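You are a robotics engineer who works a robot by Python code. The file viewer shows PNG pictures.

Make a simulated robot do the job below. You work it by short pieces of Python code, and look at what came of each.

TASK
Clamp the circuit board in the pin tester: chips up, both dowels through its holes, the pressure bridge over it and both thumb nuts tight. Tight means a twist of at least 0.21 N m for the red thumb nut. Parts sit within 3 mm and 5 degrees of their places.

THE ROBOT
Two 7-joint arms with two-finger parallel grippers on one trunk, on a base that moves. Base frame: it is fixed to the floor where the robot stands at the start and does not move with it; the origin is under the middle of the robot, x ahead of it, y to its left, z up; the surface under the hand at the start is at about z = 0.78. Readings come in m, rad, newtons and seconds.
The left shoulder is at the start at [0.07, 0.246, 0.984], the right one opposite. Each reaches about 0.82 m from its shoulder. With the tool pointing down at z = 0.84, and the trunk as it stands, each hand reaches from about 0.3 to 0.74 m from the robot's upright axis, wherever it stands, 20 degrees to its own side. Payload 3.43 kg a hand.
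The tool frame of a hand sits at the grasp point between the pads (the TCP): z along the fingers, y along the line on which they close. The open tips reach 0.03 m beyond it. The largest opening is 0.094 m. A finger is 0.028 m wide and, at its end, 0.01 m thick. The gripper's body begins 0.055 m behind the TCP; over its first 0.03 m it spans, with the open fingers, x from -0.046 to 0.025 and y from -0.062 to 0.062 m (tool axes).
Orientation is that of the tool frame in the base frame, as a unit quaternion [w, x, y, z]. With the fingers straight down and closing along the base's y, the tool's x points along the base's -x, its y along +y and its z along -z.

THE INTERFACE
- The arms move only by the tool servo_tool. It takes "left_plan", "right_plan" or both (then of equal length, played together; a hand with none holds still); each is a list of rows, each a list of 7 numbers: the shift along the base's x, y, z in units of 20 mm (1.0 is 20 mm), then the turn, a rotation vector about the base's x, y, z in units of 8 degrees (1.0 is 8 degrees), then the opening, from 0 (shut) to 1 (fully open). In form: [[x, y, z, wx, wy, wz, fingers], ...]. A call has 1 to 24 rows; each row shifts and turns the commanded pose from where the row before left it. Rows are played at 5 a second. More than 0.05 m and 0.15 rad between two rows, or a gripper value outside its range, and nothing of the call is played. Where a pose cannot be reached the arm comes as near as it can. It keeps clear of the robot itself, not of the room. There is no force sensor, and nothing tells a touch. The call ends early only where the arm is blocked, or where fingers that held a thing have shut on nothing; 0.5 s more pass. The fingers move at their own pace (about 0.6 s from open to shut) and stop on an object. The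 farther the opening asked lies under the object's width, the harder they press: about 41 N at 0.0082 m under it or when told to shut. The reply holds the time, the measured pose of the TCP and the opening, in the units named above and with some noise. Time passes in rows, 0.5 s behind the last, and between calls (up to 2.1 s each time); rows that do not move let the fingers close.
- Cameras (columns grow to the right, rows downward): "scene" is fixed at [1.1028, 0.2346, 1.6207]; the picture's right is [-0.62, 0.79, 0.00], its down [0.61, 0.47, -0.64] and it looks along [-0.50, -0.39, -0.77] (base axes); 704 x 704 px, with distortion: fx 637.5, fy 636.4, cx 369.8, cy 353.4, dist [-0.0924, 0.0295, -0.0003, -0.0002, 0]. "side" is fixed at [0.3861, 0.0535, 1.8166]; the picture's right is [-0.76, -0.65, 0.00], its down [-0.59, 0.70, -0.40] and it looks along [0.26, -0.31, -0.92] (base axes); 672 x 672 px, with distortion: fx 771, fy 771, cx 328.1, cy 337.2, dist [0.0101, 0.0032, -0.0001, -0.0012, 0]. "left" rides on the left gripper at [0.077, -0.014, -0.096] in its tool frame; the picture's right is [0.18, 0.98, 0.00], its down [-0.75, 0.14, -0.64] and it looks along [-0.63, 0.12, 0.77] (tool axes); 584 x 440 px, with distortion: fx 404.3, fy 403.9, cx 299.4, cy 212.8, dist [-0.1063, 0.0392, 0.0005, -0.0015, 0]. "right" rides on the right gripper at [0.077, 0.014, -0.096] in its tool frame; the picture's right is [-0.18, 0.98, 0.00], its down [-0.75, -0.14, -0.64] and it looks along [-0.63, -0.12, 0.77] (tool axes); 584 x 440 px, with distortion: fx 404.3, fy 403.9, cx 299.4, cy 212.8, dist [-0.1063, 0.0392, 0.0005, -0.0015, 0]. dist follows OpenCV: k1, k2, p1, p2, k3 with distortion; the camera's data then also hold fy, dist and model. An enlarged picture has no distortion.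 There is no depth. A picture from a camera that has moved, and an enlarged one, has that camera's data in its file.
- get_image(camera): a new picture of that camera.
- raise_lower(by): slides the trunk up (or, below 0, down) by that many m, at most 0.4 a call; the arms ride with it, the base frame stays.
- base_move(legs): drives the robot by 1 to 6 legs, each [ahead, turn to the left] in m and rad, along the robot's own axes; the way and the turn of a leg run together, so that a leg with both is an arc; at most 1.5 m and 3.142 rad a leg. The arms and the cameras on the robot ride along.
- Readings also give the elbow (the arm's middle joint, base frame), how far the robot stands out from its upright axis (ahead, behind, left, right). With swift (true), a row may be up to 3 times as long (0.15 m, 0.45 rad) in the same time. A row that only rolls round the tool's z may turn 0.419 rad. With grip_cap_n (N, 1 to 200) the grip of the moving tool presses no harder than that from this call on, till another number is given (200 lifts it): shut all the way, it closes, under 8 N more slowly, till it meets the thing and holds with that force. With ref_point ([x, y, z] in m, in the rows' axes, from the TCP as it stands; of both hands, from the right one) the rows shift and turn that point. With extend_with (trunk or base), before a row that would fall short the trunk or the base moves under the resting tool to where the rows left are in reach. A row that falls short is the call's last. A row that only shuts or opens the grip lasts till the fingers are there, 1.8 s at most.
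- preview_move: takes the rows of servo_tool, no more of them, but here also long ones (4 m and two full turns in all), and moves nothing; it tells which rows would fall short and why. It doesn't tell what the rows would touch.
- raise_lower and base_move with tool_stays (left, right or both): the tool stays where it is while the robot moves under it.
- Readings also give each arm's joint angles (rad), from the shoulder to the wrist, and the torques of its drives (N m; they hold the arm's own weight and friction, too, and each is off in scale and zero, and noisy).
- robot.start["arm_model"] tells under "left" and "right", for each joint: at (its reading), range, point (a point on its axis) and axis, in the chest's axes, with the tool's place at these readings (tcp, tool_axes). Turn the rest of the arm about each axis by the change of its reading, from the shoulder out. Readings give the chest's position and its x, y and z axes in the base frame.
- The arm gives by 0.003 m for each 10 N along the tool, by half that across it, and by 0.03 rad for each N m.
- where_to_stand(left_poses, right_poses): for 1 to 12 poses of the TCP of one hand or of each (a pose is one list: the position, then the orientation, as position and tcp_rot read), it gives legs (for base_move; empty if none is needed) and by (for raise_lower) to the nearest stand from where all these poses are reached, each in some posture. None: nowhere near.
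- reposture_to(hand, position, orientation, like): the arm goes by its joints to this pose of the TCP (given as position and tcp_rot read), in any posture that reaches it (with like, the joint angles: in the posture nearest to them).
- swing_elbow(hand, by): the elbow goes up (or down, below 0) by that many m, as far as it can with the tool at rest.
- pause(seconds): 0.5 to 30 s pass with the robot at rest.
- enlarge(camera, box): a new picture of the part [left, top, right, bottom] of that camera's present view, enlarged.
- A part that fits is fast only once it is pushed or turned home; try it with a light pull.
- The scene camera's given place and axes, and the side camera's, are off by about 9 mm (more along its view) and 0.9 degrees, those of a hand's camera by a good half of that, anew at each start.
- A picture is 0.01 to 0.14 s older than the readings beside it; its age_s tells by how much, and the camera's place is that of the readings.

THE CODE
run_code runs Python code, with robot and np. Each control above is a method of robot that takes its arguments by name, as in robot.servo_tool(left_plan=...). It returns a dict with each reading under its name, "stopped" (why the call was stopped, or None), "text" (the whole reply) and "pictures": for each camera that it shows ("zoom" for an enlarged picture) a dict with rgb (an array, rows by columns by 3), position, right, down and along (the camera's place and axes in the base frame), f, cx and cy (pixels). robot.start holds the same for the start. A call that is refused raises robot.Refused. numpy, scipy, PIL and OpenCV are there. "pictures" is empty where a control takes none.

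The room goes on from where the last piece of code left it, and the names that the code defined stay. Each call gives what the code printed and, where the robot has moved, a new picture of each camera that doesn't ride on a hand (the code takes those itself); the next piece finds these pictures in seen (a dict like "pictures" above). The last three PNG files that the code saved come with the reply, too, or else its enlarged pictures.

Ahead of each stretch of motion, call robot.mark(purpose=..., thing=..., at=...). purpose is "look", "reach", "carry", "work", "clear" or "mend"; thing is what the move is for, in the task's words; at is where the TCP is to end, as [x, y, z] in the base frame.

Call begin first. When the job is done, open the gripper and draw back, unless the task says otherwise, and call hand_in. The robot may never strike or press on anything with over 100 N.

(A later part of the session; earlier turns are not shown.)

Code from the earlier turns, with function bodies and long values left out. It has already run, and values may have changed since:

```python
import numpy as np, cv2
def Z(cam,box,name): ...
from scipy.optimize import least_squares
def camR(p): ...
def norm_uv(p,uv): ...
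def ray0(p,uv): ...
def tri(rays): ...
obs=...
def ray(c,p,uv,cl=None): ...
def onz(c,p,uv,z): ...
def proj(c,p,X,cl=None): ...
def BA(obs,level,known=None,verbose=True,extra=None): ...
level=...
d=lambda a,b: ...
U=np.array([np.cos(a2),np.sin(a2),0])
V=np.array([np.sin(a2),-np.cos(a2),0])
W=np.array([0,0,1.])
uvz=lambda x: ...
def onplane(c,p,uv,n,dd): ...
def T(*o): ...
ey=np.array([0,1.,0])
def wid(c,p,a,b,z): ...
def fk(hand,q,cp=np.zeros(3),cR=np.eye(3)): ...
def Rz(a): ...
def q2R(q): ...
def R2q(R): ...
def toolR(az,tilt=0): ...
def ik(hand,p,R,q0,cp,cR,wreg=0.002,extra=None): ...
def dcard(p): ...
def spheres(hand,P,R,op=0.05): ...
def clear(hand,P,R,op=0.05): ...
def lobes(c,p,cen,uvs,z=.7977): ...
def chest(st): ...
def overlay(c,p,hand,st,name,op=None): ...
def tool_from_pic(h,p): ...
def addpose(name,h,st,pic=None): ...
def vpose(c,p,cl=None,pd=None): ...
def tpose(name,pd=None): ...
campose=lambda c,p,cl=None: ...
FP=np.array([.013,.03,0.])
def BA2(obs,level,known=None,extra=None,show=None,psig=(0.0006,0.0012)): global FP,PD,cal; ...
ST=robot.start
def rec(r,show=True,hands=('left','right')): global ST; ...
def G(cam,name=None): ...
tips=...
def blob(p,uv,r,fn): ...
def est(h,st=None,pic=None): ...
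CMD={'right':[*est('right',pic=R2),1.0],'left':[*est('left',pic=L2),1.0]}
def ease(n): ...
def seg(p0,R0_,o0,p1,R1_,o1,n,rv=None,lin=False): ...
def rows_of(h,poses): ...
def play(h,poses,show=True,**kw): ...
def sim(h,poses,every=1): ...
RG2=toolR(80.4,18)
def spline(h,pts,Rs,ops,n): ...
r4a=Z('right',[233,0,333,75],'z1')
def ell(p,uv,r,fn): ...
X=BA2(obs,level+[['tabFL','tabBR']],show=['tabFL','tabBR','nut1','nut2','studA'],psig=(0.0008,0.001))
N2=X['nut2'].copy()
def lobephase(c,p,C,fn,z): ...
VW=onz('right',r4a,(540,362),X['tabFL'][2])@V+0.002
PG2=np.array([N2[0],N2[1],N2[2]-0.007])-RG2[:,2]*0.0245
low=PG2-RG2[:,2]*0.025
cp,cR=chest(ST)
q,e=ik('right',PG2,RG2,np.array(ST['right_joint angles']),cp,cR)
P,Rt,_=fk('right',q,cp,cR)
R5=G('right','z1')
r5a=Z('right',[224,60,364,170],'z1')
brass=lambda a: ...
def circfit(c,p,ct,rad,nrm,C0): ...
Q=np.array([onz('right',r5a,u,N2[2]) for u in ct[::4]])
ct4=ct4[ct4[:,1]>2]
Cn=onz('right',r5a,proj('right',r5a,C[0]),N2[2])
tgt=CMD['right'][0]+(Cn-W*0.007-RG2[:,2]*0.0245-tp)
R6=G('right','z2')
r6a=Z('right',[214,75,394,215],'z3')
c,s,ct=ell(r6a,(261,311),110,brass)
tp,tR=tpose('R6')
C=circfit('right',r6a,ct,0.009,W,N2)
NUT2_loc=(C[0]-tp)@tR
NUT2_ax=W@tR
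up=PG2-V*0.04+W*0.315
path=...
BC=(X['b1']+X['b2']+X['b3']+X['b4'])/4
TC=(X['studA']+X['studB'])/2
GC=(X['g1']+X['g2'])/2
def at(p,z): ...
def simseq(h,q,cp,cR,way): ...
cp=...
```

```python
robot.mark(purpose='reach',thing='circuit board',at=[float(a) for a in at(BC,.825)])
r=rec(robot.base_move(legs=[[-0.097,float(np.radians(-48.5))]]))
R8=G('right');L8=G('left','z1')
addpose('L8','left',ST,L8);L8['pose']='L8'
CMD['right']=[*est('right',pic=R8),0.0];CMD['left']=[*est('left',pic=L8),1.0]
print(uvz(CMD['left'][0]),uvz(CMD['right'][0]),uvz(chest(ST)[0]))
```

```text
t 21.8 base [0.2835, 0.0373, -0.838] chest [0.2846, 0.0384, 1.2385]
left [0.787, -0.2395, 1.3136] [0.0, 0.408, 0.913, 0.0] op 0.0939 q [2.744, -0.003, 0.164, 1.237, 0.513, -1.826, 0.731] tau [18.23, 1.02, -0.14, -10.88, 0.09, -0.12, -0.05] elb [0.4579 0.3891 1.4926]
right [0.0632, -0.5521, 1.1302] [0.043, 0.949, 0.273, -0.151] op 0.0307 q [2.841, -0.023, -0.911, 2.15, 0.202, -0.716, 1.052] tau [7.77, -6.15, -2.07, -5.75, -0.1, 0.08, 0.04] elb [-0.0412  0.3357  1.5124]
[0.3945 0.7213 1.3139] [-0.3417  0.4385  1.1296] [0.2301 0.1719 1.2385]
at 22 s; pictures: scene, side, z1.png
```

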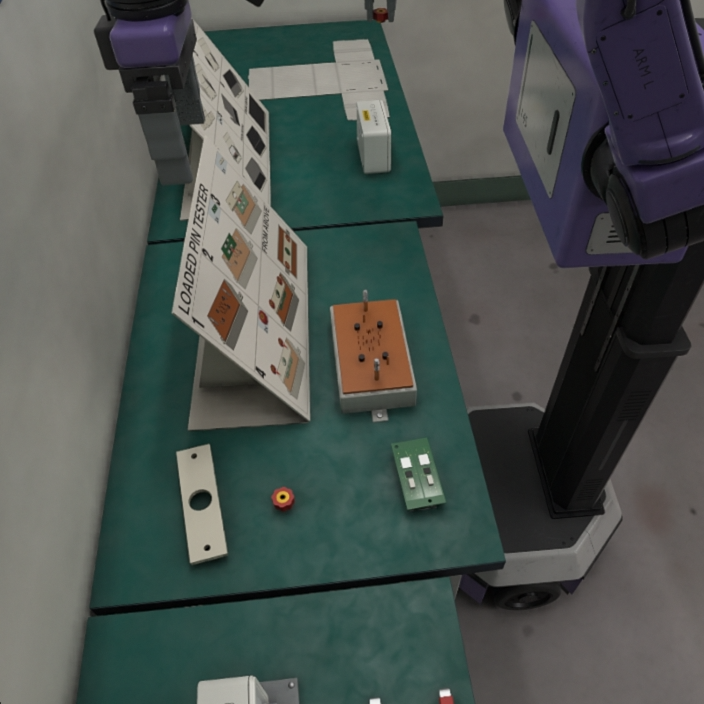

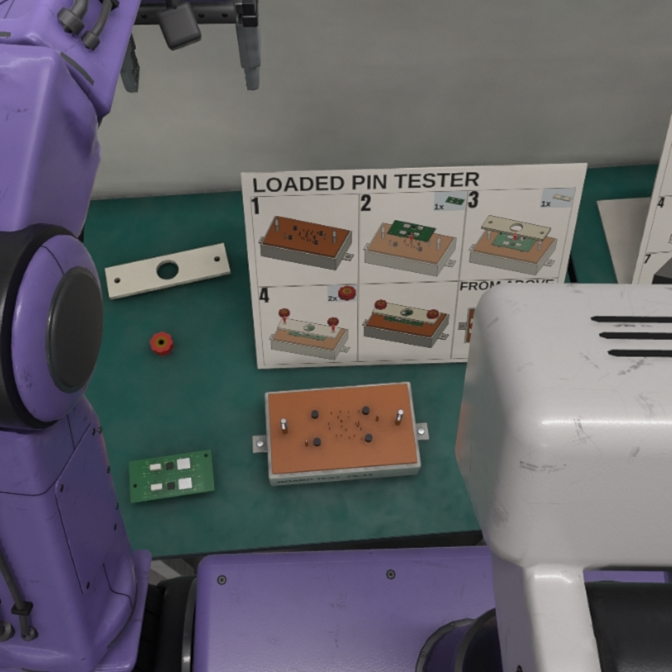

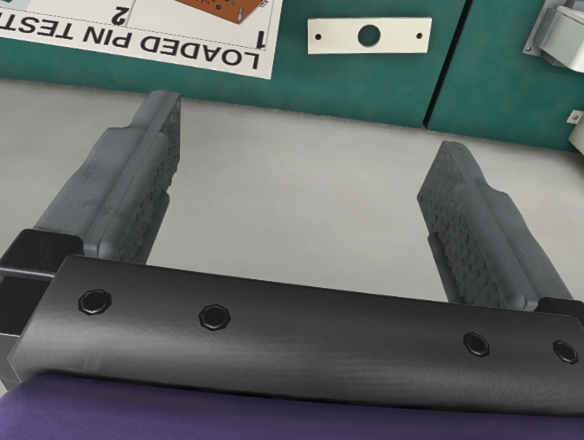

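```python
l8a=Z('left',[260,0,440,135],'z1');l8a['pose']='L8'
g8s=Z('scene',[115,85,225,195],'g8s')
azB=np.degrees(np.arctan2(*((X['b3']+X['b4']-X['b1']-X['b2'])[1::-1])))+180;print(azB)
RB=toolR(azB);PB=at(BC,BC[2]-0.0008+0.03-0.0055)
preB=PB-U*0.015+V*0.008+W*0.055
path=spline('left',[PB-U*0.05+V*0.11+W*0.26,preB],[toolR(190),RB],[0.9,0.8],18)
sim('left',path+seg(preB,RB,.8,PB,RB,.8,3),2)
pv=robot.preview_move(left_plan=rows_of('left',path+seg(preB,RB,.8,PB,RB,.8,3)))['text'];print(pv)
print(np.abs(rows_of('left',path)).max(0))
if pv.startswith('every row'):
    play('left',path)
    L9=G('left','z2');addpose('L9','left',ST,L9);L9['pose']='L9'
    for k in['h1','h2','b1','b2','b3','b4']:print(k,proj('left',L9,X[k]))
for k in ['g1','g2','gc1','gc2','gc3','gc4','cardTL']: print(k,proj('left',l8a,X[k]))
```

```text
228.75477913695747
0 [0.3982 0.7138 1.3002] 0.0 [ 2.77 -0.01  0.15  1.32  0.5  -1.76  0.75] elb [0.46  0.384 1.498] ('fing', 0.235, 'wrist', 0.182)
2 [0.408  0.6936 1.2625] 0.0 [ 2.84 -0.03  0.1   1.52  0.47 -1.58  0.8 ] elb [0.456 0.366 1.506] ('fing', 0.203, 'wrist', 0.202)
4 [0.4199 0.6679 1.2142] 0.0 [ 2.9  -0.07  0.04  1.73  0.46 -1.37  0.86] elb [0.446 0.351 1.511] ('fing', 0.168, 'wrist', 0.228)
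6 [0.4328 0.6387 1.1585] 0.0 [ 2.91 -0.13 -0.01  1.94  0.47 -1.15  0.94] elb [0.431 0.345 1.511] ('fing', 0.142, 'wrist', 0.257)
8 [0.4455 0.6079 1.0989] 0.0 [ 2.88 -0.18 -0.04  2.12  0.51 -0.91  1.  ] elb [0.417 0.353 1.506] ('fing', 0.139, 'wrist', 0.288)
10 [0.4573 0.5775 1.039 ] 0.0 [ 2.79 -0.2  -0.06  2.25  0.56 -0.67  1.02] elb [0.413 0.377 1.495] ('fing', 0.143, 'wrist', 0.318)
12 [0.4675 0.5491 0.9823] 0.0 [ 2.65 -0.15 -0.07  2.33  0.6  -0.42  1.  ] elb [0.424 0.413 1.476] ('fing', 0.142, 'wrist', 0.347)
14 [0.4756 0.5245 0.9326] 0.0 [ 2.49 -0.05 -0.07  2.36  0.62 -0.17  0.97] elb [0.45  0.452 1.449] ('fing', 0.145, 'wrist', 0.371)
16 [0.4815 0.5054 0.8936] 0.0 [ 2.34  0.07 -0.05  2.36  0.6   0.02  0.94] elb [0.484 0.481 1.418] ('fing', 0.148, 'wrist', 0.39)
18 [0.488  0.4961 0.863 ] 0.0 [ 2.22  0.17 -0.04  2.32  0.55  0.15  0.92] elb [0.512 0.499 1.388] ('fing', 0.148, 'upper', 0.396)
20 [0.4985 0.4904 0.8243] 0.0 [ 2.07  0.27 -0.03  2.24  0.45  0.24  0.88] elb [0.539 0.515 1.347] ('fing', 0.151, 'upper', 0.381)
every row is in reach
[0.3236 0.7723 1.5068 0.0001 0.0009 0.9431 0.994 ]
t 26.3 base [0.2836, 0.0372, -0.838] chest [0.2841, 0.0387, 1.2386]
left [0.695, -0.0182, 0.8783] [0.001, -0.412, 0.911, -0.001] op 0.075 q [2.283, 0.124, -0.044, 2.346, 0.574, 0.101, 0.944] tau [14.53, -1.19, -0.29, 0.21, 0.04, -0.14, -0.03] elb [0.4985 0.4883 1.4035]
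  err mm [ 0.8 -0.2 -0.9] deg [-0.06 -0.15 -0.09]
h1 [291.3547  18.8223]
h2 [308.3139 204.0979]
b1 [277.5221  -1.9188]
b2 [407.6707  26.5708]
b3 [342.1074 218.5078]
b4 [247.5886 204.3273]
g1 [187.2029 132.7242]
g2 [508.279 124.02 ]
gc1 [155.9931 187.7172]
gc2 [154.7596  76.3375]
gc3 [550.7112  65.6668]
gc4 [530.7646 177.6252]
cardTL [ 37.8593 268.991 ]
at 26 s; pictures: scene, side, z1.png, g8s.png, z2.png
```

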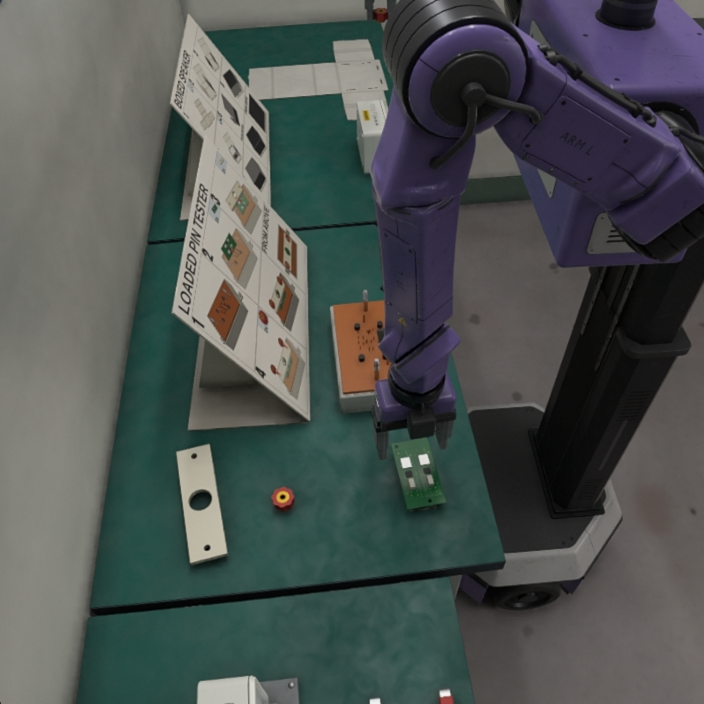

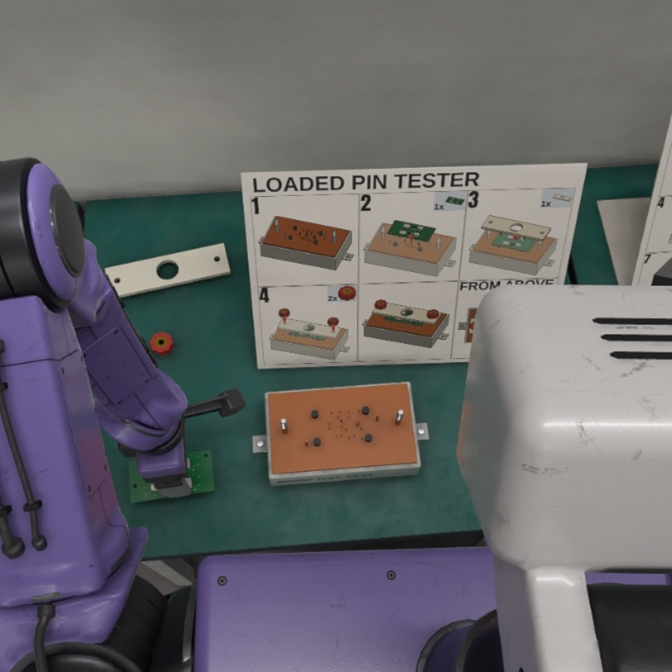

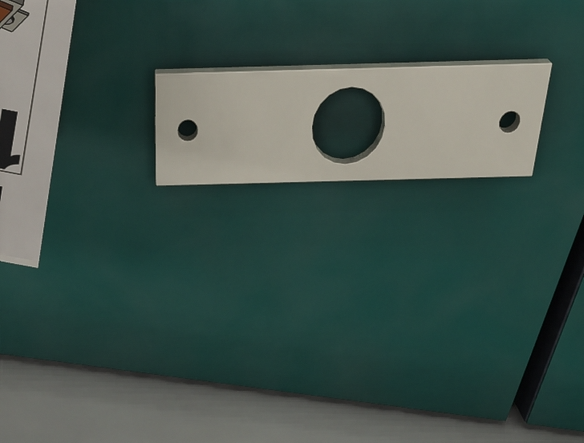

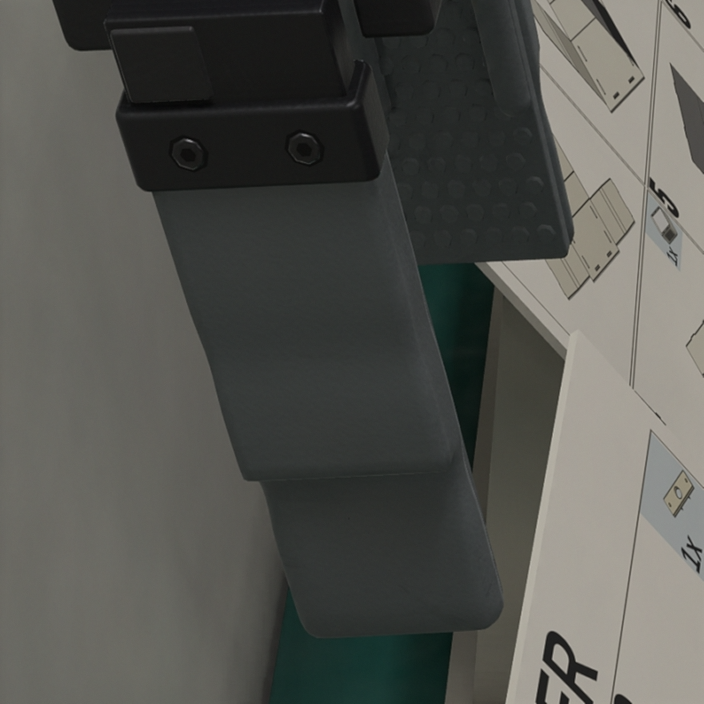

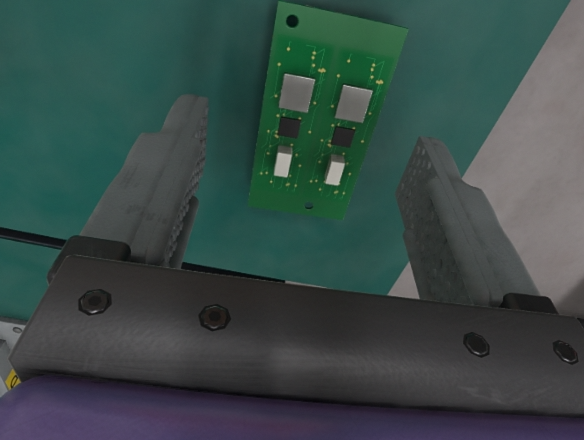

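```python
l9a=Z('left',[265,0,420,116],'z1');l9a['pose']='L9'
l9b=Z('left',[235,150,365,248],'z2');l9b['pose']='L9'
for k in['h1','b1','b2']:print(k,proj('left',l9a,X[k]))
for k in['h2','b3','b4']:print(k,proj('left',l9b,X[k]))
g9s=Z('scene',[365,400,465,500],'z3')
tp,tR=tpose('L9')
for s in[(1,-1),(-1,-1),(1,1),(-1,1)]: print(s,proj('scene',g9s,tp+tR@np.array([s[0]*FP[0],s[1]*(.0375+FP[2]),FP[1]])))
tp,tR=tpose('L8');print(proj('scene',g8s,tp+tR@np.array([FP[0],-(.047+FP[2]),FP[1]])))
```

```text
h1 [101.3578  80.1979]
b1 [50.3877 -0.0433]
b2 [530.1639 104.3787]
h2 [328.7329 244.6771]
b3 [480.0138 309.1529]
b4 [ 57.1502 245.6418]
(1, -1) [126.5633 298.1573]
(-1, -1) [154.3127 414.486 ]
(1, 1) [494.5124 236.3771]
(-1, 1) [529.2469 350.3481]
[571.9216 250.2083]
at 26 s; pictures: z1.png, z2.png, z3.png
```

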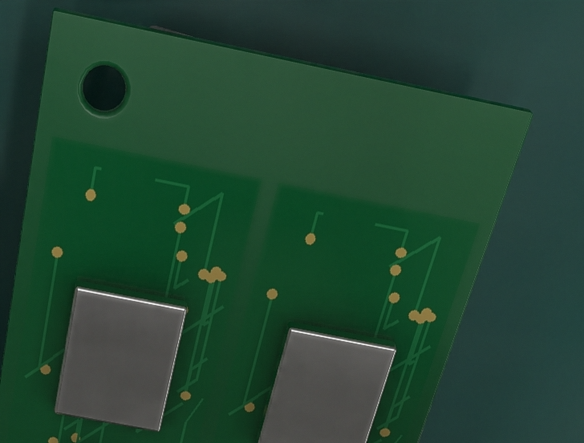

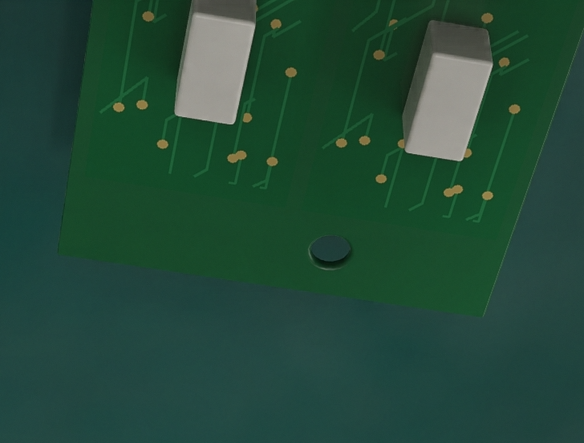

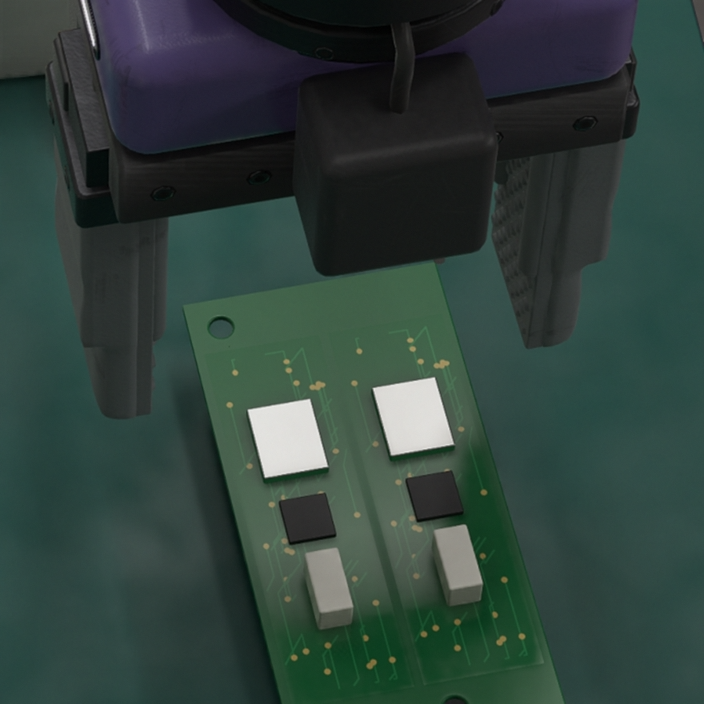

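```python
for k,uv in dict(h1=(104.5,89.5),b1=(53,11),b2=(532,113.5)).items(): obs[k].append(('left',l9a,uv))
for k,uv in dict(h2=(330,251.5),b3=(483,317),b4=(58,253)).items(): obs[k].append(('left',l9b,uv))
for k,uv in dict(g1=(187.7,130.5),g2=(509.3,122),gc1=(156.5,185.5),gc2=(155.5,74),gc3=(551.5,63.5),gc4=(532,175.5),cardTL=(38,267.5)).items(): obs[k].append(('left',l8a,uv))
tips+=[('L9',(-1,-1),.075,'scene',g9s,(151,413.5)),('L9',(-1,1),.075,'scene',g9s,(528,348.5)),('L8',(1,-1),.094,'scene',g8s,(570,258))]
X=BA2(obs,level+[['tabFL','tabBR']],show=['tabFL','nut1','h1','h2','studA','studB','dowA','dowB','g1','g2'],psig=(0.0008,0.001))
BC=(X['b1']+X['b2']+X['b3']+X['b4'])/4
azB=np.degrees(np.arctan2(*((X['b3']+X['b4']-X['b1']-X['b2'])[1::-1])))+180;RB=toolR(azB)
PB=at(BC,BC[2]-0.0008+0.03-0.0055)
tp,tR=tpose('L9');off=tp-CMD['left'][0];print('off',off,azB,PB)
tgt=PB-off
play('left',spline('left',[tgt+W*0.02,tgt],[RB,RB],[.76,.72],6)+[(tgt,RB,.72),(tgt,RB,0.0)],grip_cap_n=16)
L10=G('left','z1');addpose('L10','left',ST,L10);L10['pose']='L10'
g10s=Z('scene',[365,420,475,530],'z2')
```

```text
scene [2.4 2.3 3.3] [ 0.37 -0.47  0.52] sd [0.9 1.1 1.2]
side [-3.2 -0.1 -1.6] [-0.02  0.42 -0.04] sd [1.4 1.5 1.3]
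left [-4.9  2.2 -3.6] [-0.22  0.24 -0.28] sd [0.3 0.7 0.8]
right [2.  1.7 8.5] [-0.22  0.25 -0.54] sd [0.3 0.7 0.8]
finger [13.7548 29.9494  0.9161] cost 34.4 177
L0 [-0.1  0.  -0.1  0.1  0.1  0. ]
L2 [-0.1  0.4 -0.1 -0.1  0.  -0.2]
L8 [ 0.4 -0.2 -0.6 -0.1 -0.3 -0.1]
L9 [-0.1 -0.5 -0.1 -0.1  0.   0.1]
R0 [-0.3 -0.5  1.  -0.4 -0.4 -0.6]
R2 [ 0.3  0.1  0.7  0.6 -0.1  0.6]
R3 [-0.5  1.4 -0.4  0.6  0.2 -0.2]
R4 [ 0.3 -0.3  0.1 -0.1 -0.1  0. ]
tips [0.6, 2.8, 0.8, 3.3, 3.9, 1.1, 0.8, 0.5, 1.7, 1.0, 0.6, 1.9, 0.5, 1.1, 0.4, 0.6, 1.3, 1.2, 0.5, 1.4, 1.1]
studA [ 0.5107 -0.2441  0.8768] [0.1937 0.5319] sd [0.5 0.5 1.1] [0.2, 0.5, 1.0]
studB [ 0.6175 -0.1384  0.8768] [0.3439 0.5312] sd [0.4 0.4 1.1] [0.1, 0.2, 0.2]
dowA [ 0.5341 -0.2294  0.8498] [0.2207 0.5378] sd [0.5 0.5 1.2] [0.1, 0.1]
dowB [ 0.5835 -0.1426  0.8499] [0.3167 0.5103] sd [0.4 0.4 1.2] [0.7, 0.6]
h1 [ 0.6835 -0.0507  0.8011] [0.4525 0.5148] sd [0.5 0.5 1.1] [0.6, 0.1, 0.3, 0.4]
h2 [0.7267 0.0394 0.8011] [0.5464 0.4807] sd [0.5 0.5 1.1] [0.3, 0.0, 0.4]
g1 [ 0.8807 -0.2804  0.7999] [0.4324 0.8169] sd [0.5 0.6 1.3] [0.1, 0.3, 0.2, 0.1]
g2 [ 0.9683 -0.1584  0.7999] [0.5804 0.7911] sd [0.6 0.6 1.3] [0.3, 0.5, 0.1, 0.1]
nut1 [ 0.8482 -0.1298  0.7995] [0.5148 0.6866] sd [0.5 0.5 1.2] [0.4, 0.3, 0.6, 0.2]
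tabFL [0.7285 0.1673 0.7788] [0.6373 0.3907] sd [0.6 0.6 1.2] [0.3, 0.3, 0.3]
off [ 0.0001 -0.0008 -0.0007] 228.74881908355994 [ 0.6995 -0.0008  0.8248]
t 29.0 base [0.2836, 0.0372, -0.838] chest [0.2843, 0.0368, 1.2386]
left [0.6981, -0.0003, 0.8237] [0.001, -0.412, 0.911, -0.001] op 0.0552 q [2.073, 0.274, -0.031, 2.244, 0.445, 0.251, 0.869] tau [14.88, -1.72, 0.57, 1.52, -0.02, -0.07, -0.05] elb [0.5388 0.5166 1.3449]
  err mm [-0.6 -0.3 -1.5] deg [-0.06 -0.15 -0.08]
at 29 s; pictures: scene, side, z1.png, z2.png
```

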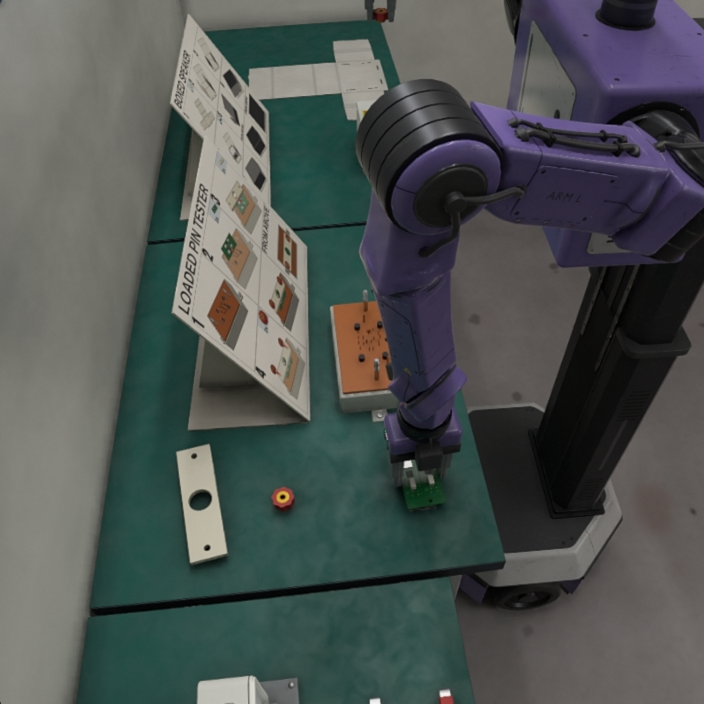

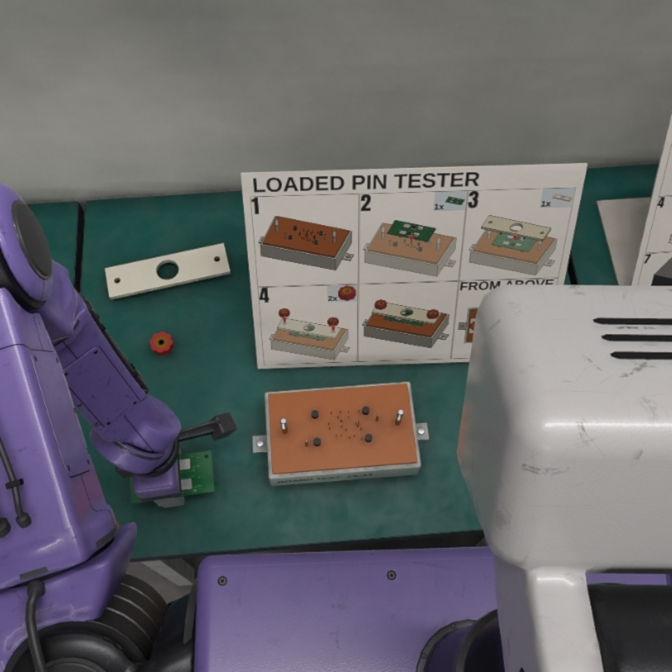

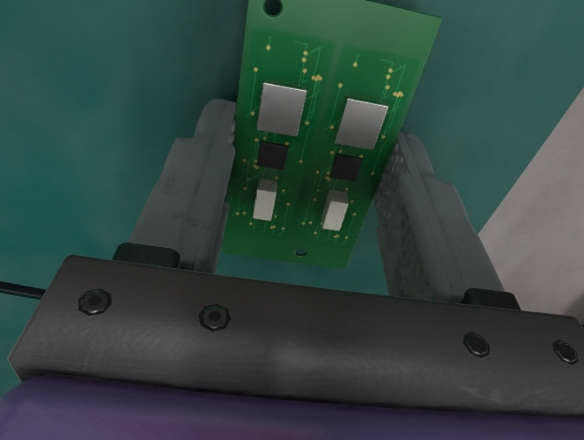

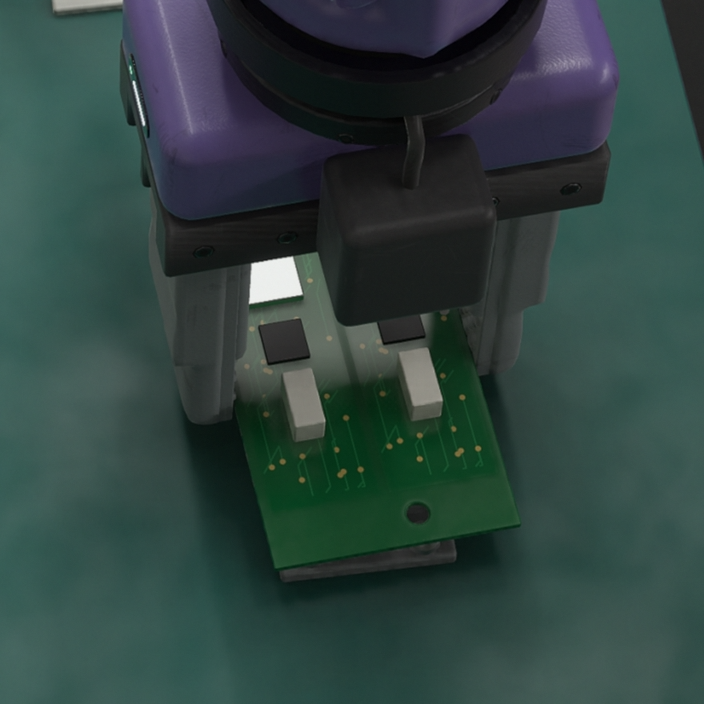

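```python
BOXA=[243,0,453,158];BOXB=[215,175,365,288]
l10a=Z('left',BOXA,'z1');l10a['pose']='L10';l10b=Z('left',BOXB,'z2');l10b['pose']='L10'
tp,tR=tpose('L10')
H1=(onz('left',L10,(273.3,7),BC[2])-tp)@tR;H2=(onz('left',L10,(301.5,252.5),BC[2])-tp)@tR
print(H1,H2,np.linalg.norm(H1-H2),np.linalg.norm(X['dowA']-X['dowB']))
def place_pose(La,Lb,Wa,Wb,R0_):
    "tool pose (yaw about z from R0_) that puts tool points La, Lb on world points Wa, Wb"
    d0=R0_@(Lb-La);d1=Wb-Wa; a=np.arctan2(d1[1],d1[0])-np.arctan2(d0[1],d0[0]); R=Rz(a)@R0_
    return (Wa+Wb)/2-R@(La+Lb)/2,R
azof=lambda R:np.degrees(np.arctan2(R[1,0],R[0,0]))
PT,RT=place_pose(H1,H2,at(X['dowB'],.8411),at(X['dowA'],.8411),tR);azT=azof(RT);print(PT,uvz(PT),azT)
hover=PT+W*0.026
p0=CMD['left'][0]
pts_=[p0+W*0.025,at(p0,.895)-U*0.02+V*.008,at(p0,.928)-U*0.085+V*.022,at(PT,.928)+U*0.05,at(PT,.912)+U*0.004,hover]
azs=[azB,azB-42,azB-98,azT+22,azT,azT]
path=spline('left',pts_,[toolR(a) for a in azs],[0]*6,36)
print(np.abs(rows_of('left',path)).max(0))
sim('left',path,3)
cor=np.array([[x,y,.026] for x in np.linspace(-.056,.056,15) for y in np.linspace(-.028,.028,9)]+[[x,y,.03] for x in(-.014,.014) for y in(-.04,.04)])
def dstud(Pts):
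    return min(np.hypot(np.linalg.norm((Pts-X[k])[:,:2],axis=1).clip(.004)-.004,(Pts[:,2]-X[k][2]).clip(0)).min() for k in('studA','studB'))
print([round(dstud(p+cor@R.T),3) for p,R,o in path])
```

```text
[ 0.0483 -0.0209  0.0233] [-0.0479  0.0062  0.0233] 0.09993929493304456 0.09986825005845495
[ 0.5638 -0.1914  0.8644] [0.2686 0.5314 0.8644] 44.651112989467066
[0.4015 0.4054 0.7459 0.     0.     0.8452 0.    ]
0 [0.4993 0.4897 0.8404] 0.0 [ 2.14  0.26 -0.05  2.28  0.47  0.22  0.88] elb [0.535 0.509 1.364] ('body', 0.175, 'upper', 0.387)
3 [0.4981 0.4902 0.8651] 0.0 [ 2.23  0.2  -0.08  2.34  0.43  0.16  0.83] elb [0.52  0.497 1.39 ] ('body', 0.183, 'upper', 0.398)
6 [0.4917 0.4929 0.8809] 0.0 [ 2.3   0.13 -0.08  2.37  0.35  0.1   0.74] elb [0.502 0.489 1.406] ('fing', 0.186, 'wrist', 0.403)
9 [0.4808 0.4972 0.8933] 0.0 [ 2.34  0.07 -0.05  2.38  0.24  0.05  0.64] elb [0.484 0.482 1.419] ('fing', 0.186, 'wrist', 0.399)
12 [0.4649 0.5016 0.9081] 0.0 [ 2.4   0.01 -0.01  2.4   0.13 -0.    0.53] elb [0.466 0.471 1.432] ('fing', 0.177, 'wrist', 0.394)
15 [0.4407 0.5065 0.922 ] 0.0 [ 2.46 -0.05  0.06  2.4   0.02 -0.07  0.42] elb [0.447 0.458 1.444] ('fing', 0.168, 'wrist', 0.389)
18 [0.4137 0.5118 0.928 ] 0.0 [ 2.48 -0.1   0.14  2.38 -0.1  -0.11  0.3 ] elb [0.431 0.452 1.448] ('fing', 0.16, 'wrist', 0.384)
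21 [0.3867 0.5183 0.928 ] 0.0 [ 2.47 -0.13  0.22  2.33 -0.22 -0.16  0.17] elb [0.419 0.452 1.445] ('fing', 0.15, 'wrist', 0.377)
24 [0.3588 0.5249 0.928 ] 0.0 [ 2.46 -0.15  0.29  2.28 -0.33 -0.21  0.04] elb [0.41  0.453 1.442] ('fing', 0.143, 'wrist', 0.371)
27 [0.3305 0.53   0.928 ] 0.0 [ 2.44 -0.17  0.36  2.22 -0.43 -0.27 -0.08] elb [0.404 0.456 1.437] ('fing', 0.139, 'wrist', 0.366)
30 [0.3    0.532  0.9257] 0.0 [ 2.4  -0.19  0.44  2.16 -0.51 -0.33 -0.18] elb [0.396 0.46  1.429] ('fing', 0.137, 'wrist', 0.364)
33 [0.274  0.5315 0.9138] 0.0 [ 2.34 -0.23  0.48  2.09 -0.58 -0.36 -0.26] elb [0.383 0.468 1.415] ('fing', 0.133, 'wrist', 0.364)
35 [0.2686 0.5314 0.8904] 0.0 [ 2.28 -0.29  0.46  2.04 -0.61 -0.32 -0.27] elb [0.368 0.475 1.396] ('fing', 0.121, 'wrist', 0.364)
[np.float64(0.098), np.float64(0.098), np.float64(0.096), np.float64(0.094), np.float64(0.091), np.float64(0.089), np.float64(0.087), np.float64(0.085), np.float64(0.083), np.float64(0.083), np.float64(0.083), np.float64(0.083), np.float64(0.078), np.float64(0.071), np.float64(0.064), np.float64(0.059), np.float64(0.05), np.float64(0.041), np.float64(0.034), np.float64(0.028), np.float64(0.025), np.float64(0.025), np.float64(0.025), np.float64(0.025), np.float64(0.025), np.float64(0.025), np.float64(0.025), np.float64(0.025), np.float64(0.025), np.float64(0.025), np.float64(0.023), np.float64(0.02), np.float64(0.016), np.float64(0.015), np.float64(0.014), np.float64(0.015)]
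at 29 s; pictures: z1.png, z2.png
```

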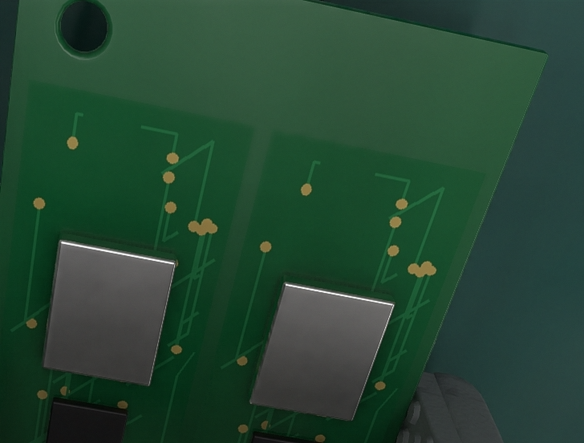

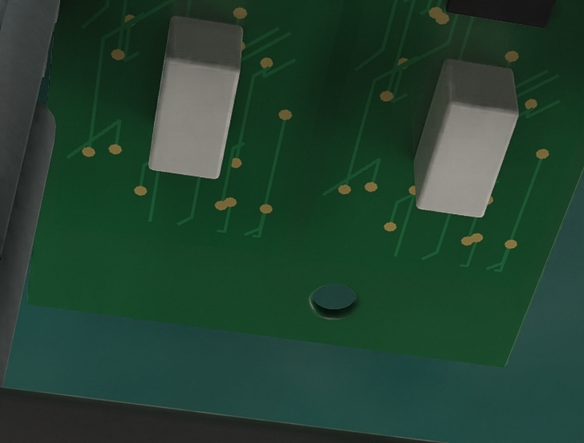

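```python
hover=PT+W*0.022
pts_=[p0+W*0.03,at(p0,.895)-U*0.02+V*.008,at(p0,.925)-U*0.085+V*.022,at(PT,.925)+U*0.05,at(PT,.912)+U*0.003,hover]
pp=spline('left',pts_,[RB]*6,[0]*6,24)
w=np.r_[0,0.6,np.ones(21),0.8];az=azB+(azT-azB)*np.cumsum(w)/w.sum()
path=[(p,toolR(a),0) for (p,_,_),a in zip(pp,az)]
print(np.abs(rows_of('left',path)).max(0),min(dstud(p+cor@R.T) for p,R,o in path))
pv=robot.preview_move(left_plan=rows_of('left',path))['text'];print(pv);assert pv.startswith('every')
robot.mark(purpose='carry',thing='circuit board',at=[float(a) for a in PT])
play('left',path)
L11=G('left','z1');addpose('L11','left',ST,L11);L11['pose']='L11'
g11s=Z('scene',[315,285,435,405],'z2');g11d=Z('side',[270,360,420,490],'z3')
```

```text
[0.5904 0.7124 0.6208 0.     0.     1.0273 0.    ] 0.011630257560749355
every row is in reach
t 34.4 base [0.2836, 0.0372, -0.838] chest [0.284, 0.0368, 1.2385]
left [0.563, -0.1907, 0.8841] [0.001, 0.925, 0.379, -0.002] op 0.0552 q [2.251, -0.278, 0.45, 2.032, -0.665, -0.311, -0.227] tau [16.16, 2.83, 1.21, -2.67, -0.01, 0.03, -0.03] elb [0.3684 0.4815 1.3928]
  err mm [-0.1  0.6 -2.1] deg [-0.19  0.17 -0.09]
at 34 s; pictures: scene, side, z1.png, z2.png, z3.png
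```

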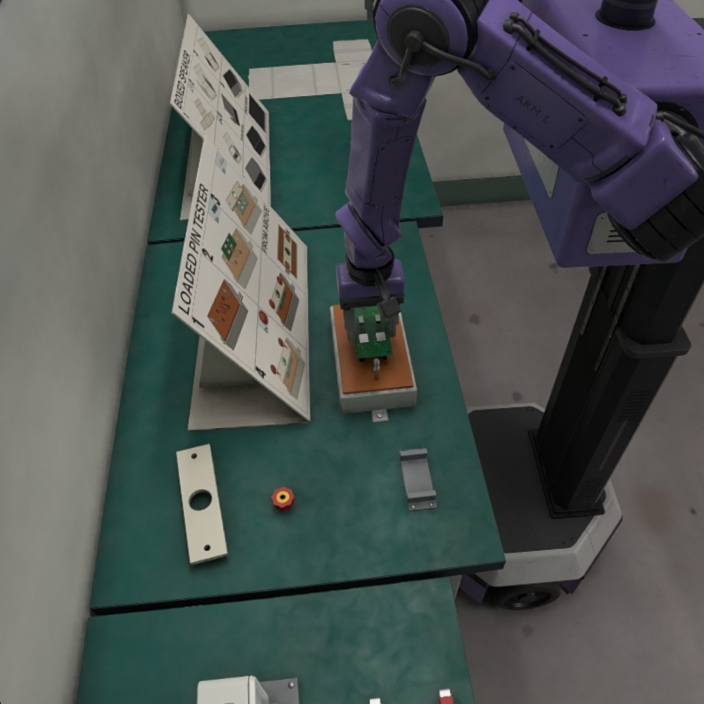

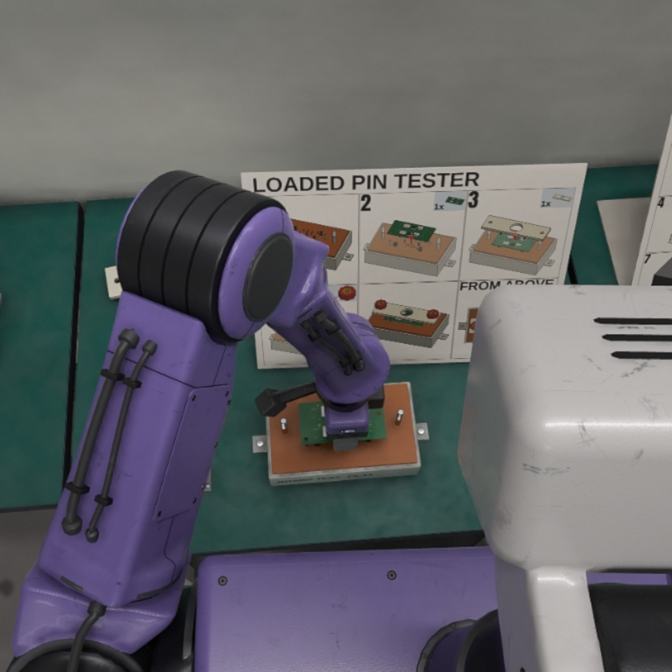

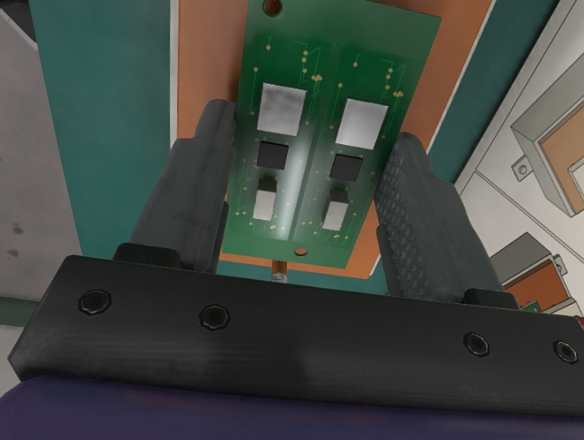

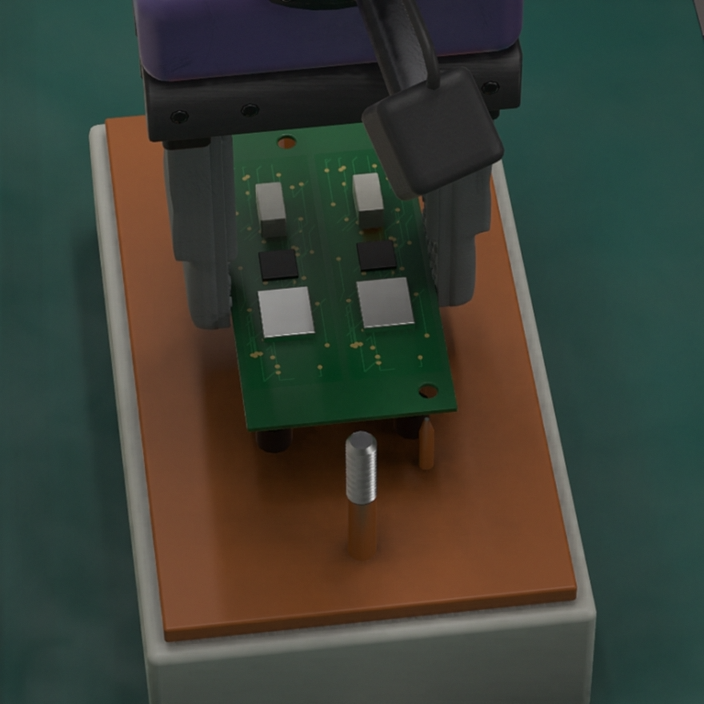

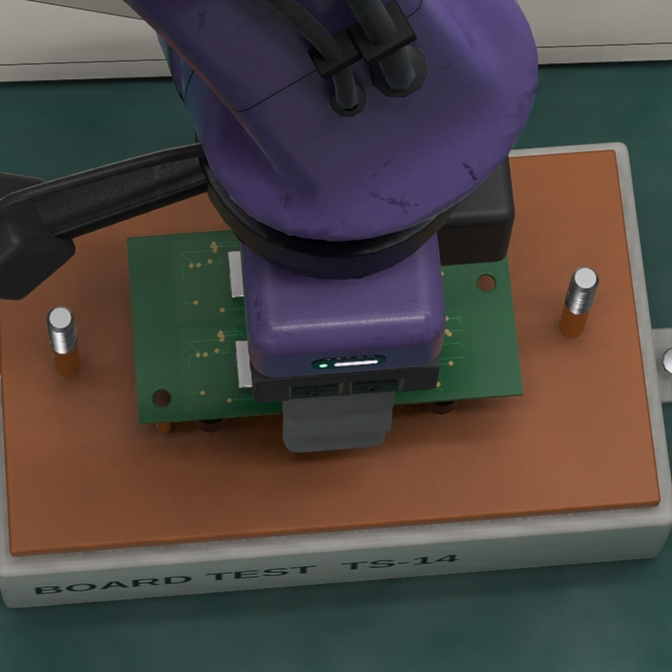

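```python
hB,e1=T(('scene',g11s,(428,390.3)),('side',g11d,(162,397.7)));hA,e2=T(('scene',g11s,(286.3,141.7)),('side',g11d,(486.5,282.3)))
print('B',uvz(hB-X['dowB'])*1000,e1,'A',uvz(hA-X['dowA'])*1000,e2)
print('stud check',proj('side',g11d,X['studA']),proj('side',g11d,X['studB']),proj('scene',g11s,X['studB']),proj('scene',g11s,X['dowB']))
tp,tR=tpose('L11');print('by readings',uvz(tp+tR@H1-X['dowB'])*1000,uvz(tp+tR@H2-X['dowA'])*1000, 'posts',X['pfA'][2],X['cfA'][2])
```

```text
B [-0.1756 -0.2611 11.6953] [np.float64(3.393808768399835e-05), np.float64(3.3938087684110236e-05)] A [-0.2685 -0.255  11.7686] [np.float64(3.2473364467192352e-06), np.float64(3.247336446443299e-06)]
stud check [585.1862 277.8415] [ 60.0268 317.4988] [361.3324 440.2361] [426.8099 419.1725]
by readings [-0.2827 -1.4258 11.967 ] [-0.3676 -1.4674 12.4169] posts 0.8392132179522545 0.8304955462009211
at 34 s; pictures: none, as the robot has not moved
```

```python
p,R,_=CMD['left'];tgt=p+U*0.0002+V*0.0003-W*0.0205
play('left',seg(p,R,0,tgt,R,0,6))
L12=G('left','z1');addpose('L12','left',ST,L12);L12['pose']='L12'
g12s=Z('scene',[315,285,435,405],'z2');g12d=Z('side',[270,360,420,490],'z3')
```

```text
t 36.0 base [0.2836, 0.0372, -0.838] chest [0.2843, 0.0367, 1.2385]
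left [0.5636, -0.1921, 0.8651] [0.001, 0.925, 0.38, -0.003] op 0.0552 q [2.196, -0.318, 0.417, 1.995, -0.679, -0.269, -0.227] tau [15.25, 2.67, 1.03, -3.1, -0.05, 0.02, 0.02] elb [0.3607 0.4821 1.3759]
  err mm [-0.1 -0.5 -0.7] deg [-0.24  0.27  0.02]
at 36 s; pictures: scene, side, z1.png, z2.png, z3.png
```

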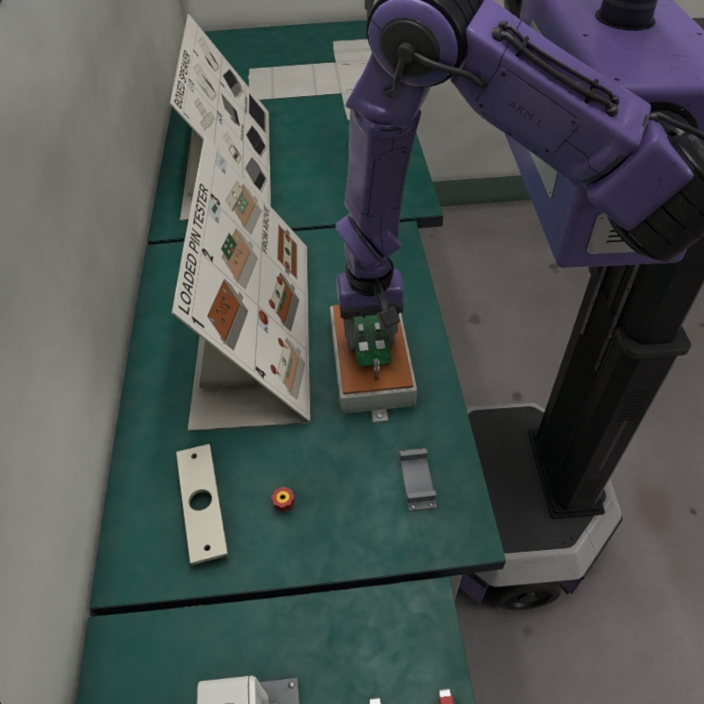

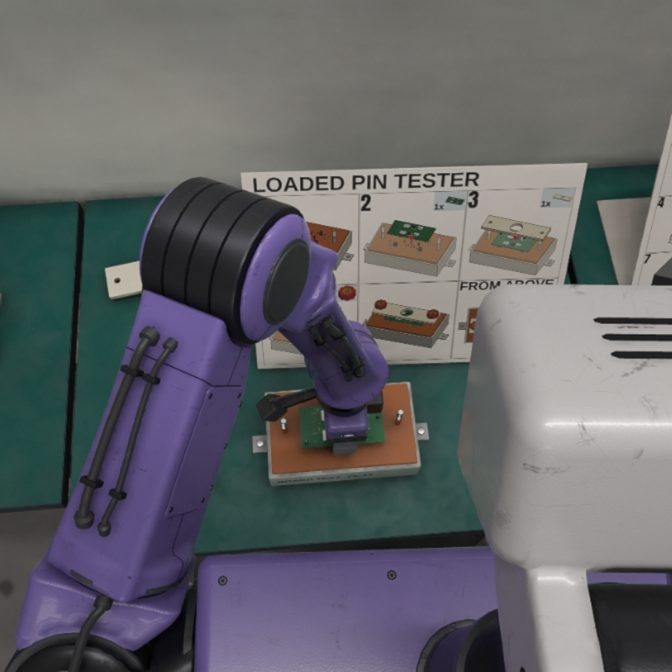

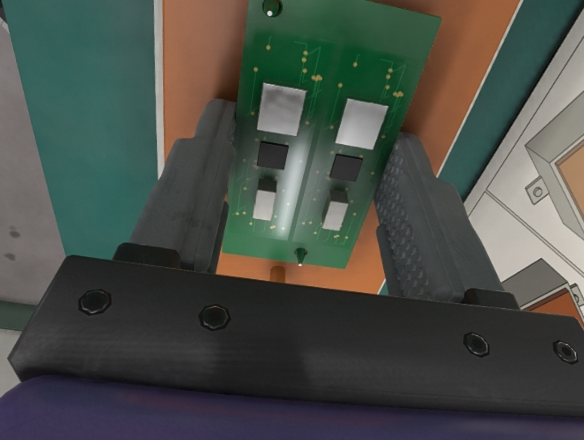

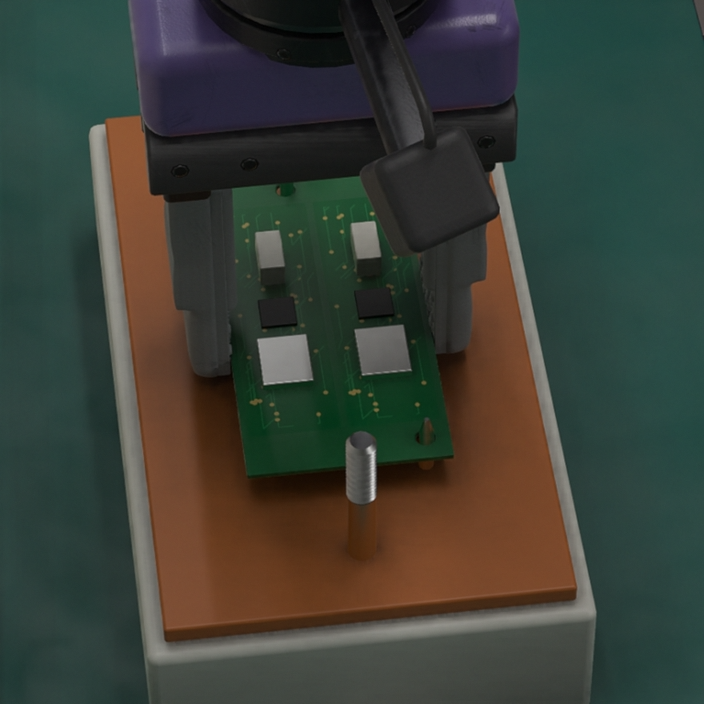

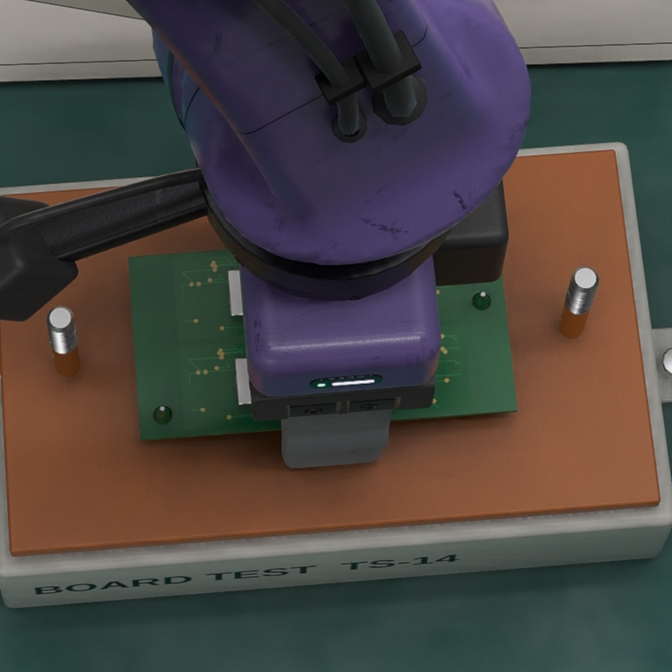

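```python
print('board corner z',T(('scene',g12s,(453,456)),('side',g12d,(140,438)))[0])
GC=(X['g1']+X['g2'])/2;azG=np.degrees(np.arctan2(*(X['g2']-X['g1'])[1::-1]));RGb=toolR(azG)
PGb=at(GC,GC[2]+0.017)+np.array([0,0,.0008])
p,R,_=CMD['left']
rel=[(p,R,0.76)]
pts_=[p+W*0.03,at(p,.927)+U*0.035,at(p,.927)+U*0.15+V*0.025,at(PGb,.905)-V*0.14-U*0.01,at(PGb,.862)-V*0.012,at(PGb,.84),PGb]
azs=[azT,azT,azT+3,azG-2,azG,azG,azG]
CMD['left'][2]=0.76
path=spline('left',pts_,[toolR(a) for a in azs],[.76,.76,.76,.76,.76,.74,.72],22)
sim('left',path,2)
fin=np.array([[x,y,.03] for x in(-.014,0,.014) for y in(-.046,-.036,.036,.046)]);print(min(dstud(p+fin@R.T) for p,R,o in path))
pv=robot.preview_move(left_plan=rows_of('left',path))['text'];print(pv);assert pv.startswith('every')
robot.mark(purpose='clear',thing='circuit board',at=[float(a) for a in p])
play('left',rel,show=False)
print(ST['left_opening'])
robot.mark(purpose='reach',thing='pressure bridge',at=[float(a) for a in PGb])
play('left',path)
L13=G('left','z1');addpose('L13','left',ST,L13);L13['pose']='L13'
g13s=Z('scene',[305,285,445,425],'z2')
print(proj('left',L13,GC))
```

```text
board corner z [ 0.5841 -0.1332  0.8419]
0 [0.2688 0.5317 0.8802] 0.0 [ 2.24 -0.29  0.44  2.02 -0.66 -0.3  -0.22] elb [0.366 0.48  1.387] ('fing', 0.085, 'wrist', 0.364)
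2 [0.2767 0.5315 0.9115] 0.0 [ 2.33 -0.21  0.48  2.09 -0.64 -0.37 -0.24] elb [0.388 0.472 1.412] ('fing', 0.101, 'wrist', 0.364)
4 [0.3171 0.5326 0.927 ] 0.0 [ 2.39 -0.1   0.42  2.19 -0.68 -0.35 -0.3 ] elb [0.42  0.467 1.43 ] ('fing', 0.109, 'wrist', 0.363)
6 [0.3714 0.537  0.927 ] 0.0 [ 2.41  0.    0.29  2.25 -0.76 -0.3  -0.38] elb [0.454 0.468 1.435] ('fing', 0.107, 'wrist', 0.359)
8 [0.421 0.559 0.927] 0.0 [ 2.4   0.16  0.18  2.22 -0.8  -0.35 -0.49] elb [0.502 0.47  1.43 ] ('fing', 0.094, 'wrist', 0.337)
10 [0.458  0.6032 0.9207] 0.0 [ 2.34  0.31  0.14  2.07 -0.76 -0.48 -0.6 ] elb [0.546 0.477 1.409] ('fing', 0.086, 'wrist', 0.292)
12 [0.4898 0.6519 0.9084] 0.0 [ 2.23  0.42  0.17  1.86 -0.7  -0.6  -0.69] elb [0.574 0.487 1.379] ('body', 0.094, 'wrist', 0.244)
14 [0.5065 0.7013 0.896 ] 0.0 [ 2.09  0.46  0.24  1.62 -0.61 -0.73 -0.77] elb [0.582 0.501 1.345] ('body', 0.09, 'wrist', 0.194)
16 [0.5076 0.7553 0.8812] 0.0 [ 1.91  0.43  0.35  1.32 -0.5  -0.87 -0.84] elb [0.571 0.52  1.302] ('wrist', 0.083, 'wrist', 0.14)
18 [0.5064 0.7917 0.8623] 0.0 [ 1.75  0.37  0.43  1.05 -0.42 -0.97 -0.89] elb [0.554 0.532 1.26 ] ('wrist', 0.074, 'wrist', 0.104)
20 [0.5064 0.804  0.8312] 0.0 [ 1.6   0.33  0.47  0.85 -0.38 -1.01 -0.94] elb [0.54  0.536 1.22 ] ('wrist', 0.075, 'wrist', 0.092)
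21 [0.5064 0.804  0.8177] 0.0 [ 1.55  0.32  0.48  0.8  -0.38 -1.01 -0.95] elb [0.536 0.536 1.207] ('wrist', 0.076, 'wrist', 0.092)
0.03463744222958707
every row is in reach
0.0714
t 41.6 base [0.2836, 0.0372, -0.838] chest [0.2844, 0.0368, 1.2381]
left [0.9213, -0.2178, 0.8175] [0.002, 0.889, 0.457, -0.001] op 0.0681 q [1.562, 0.316, 0.471, 0.817, -0.377, -0.993, -0.951] tau [23.62, -0.65, 3.32, -7.34, -0.01, 0.15, -0.04] elb [0.539  0.5357 1.208 ]
  err mm [-2.   0.8 -0.2] deg [-0.26 -0.    0.08]
[319.6868 165.9541]
at 42 s; pictures: scene, side, z1.png, z2.png
```

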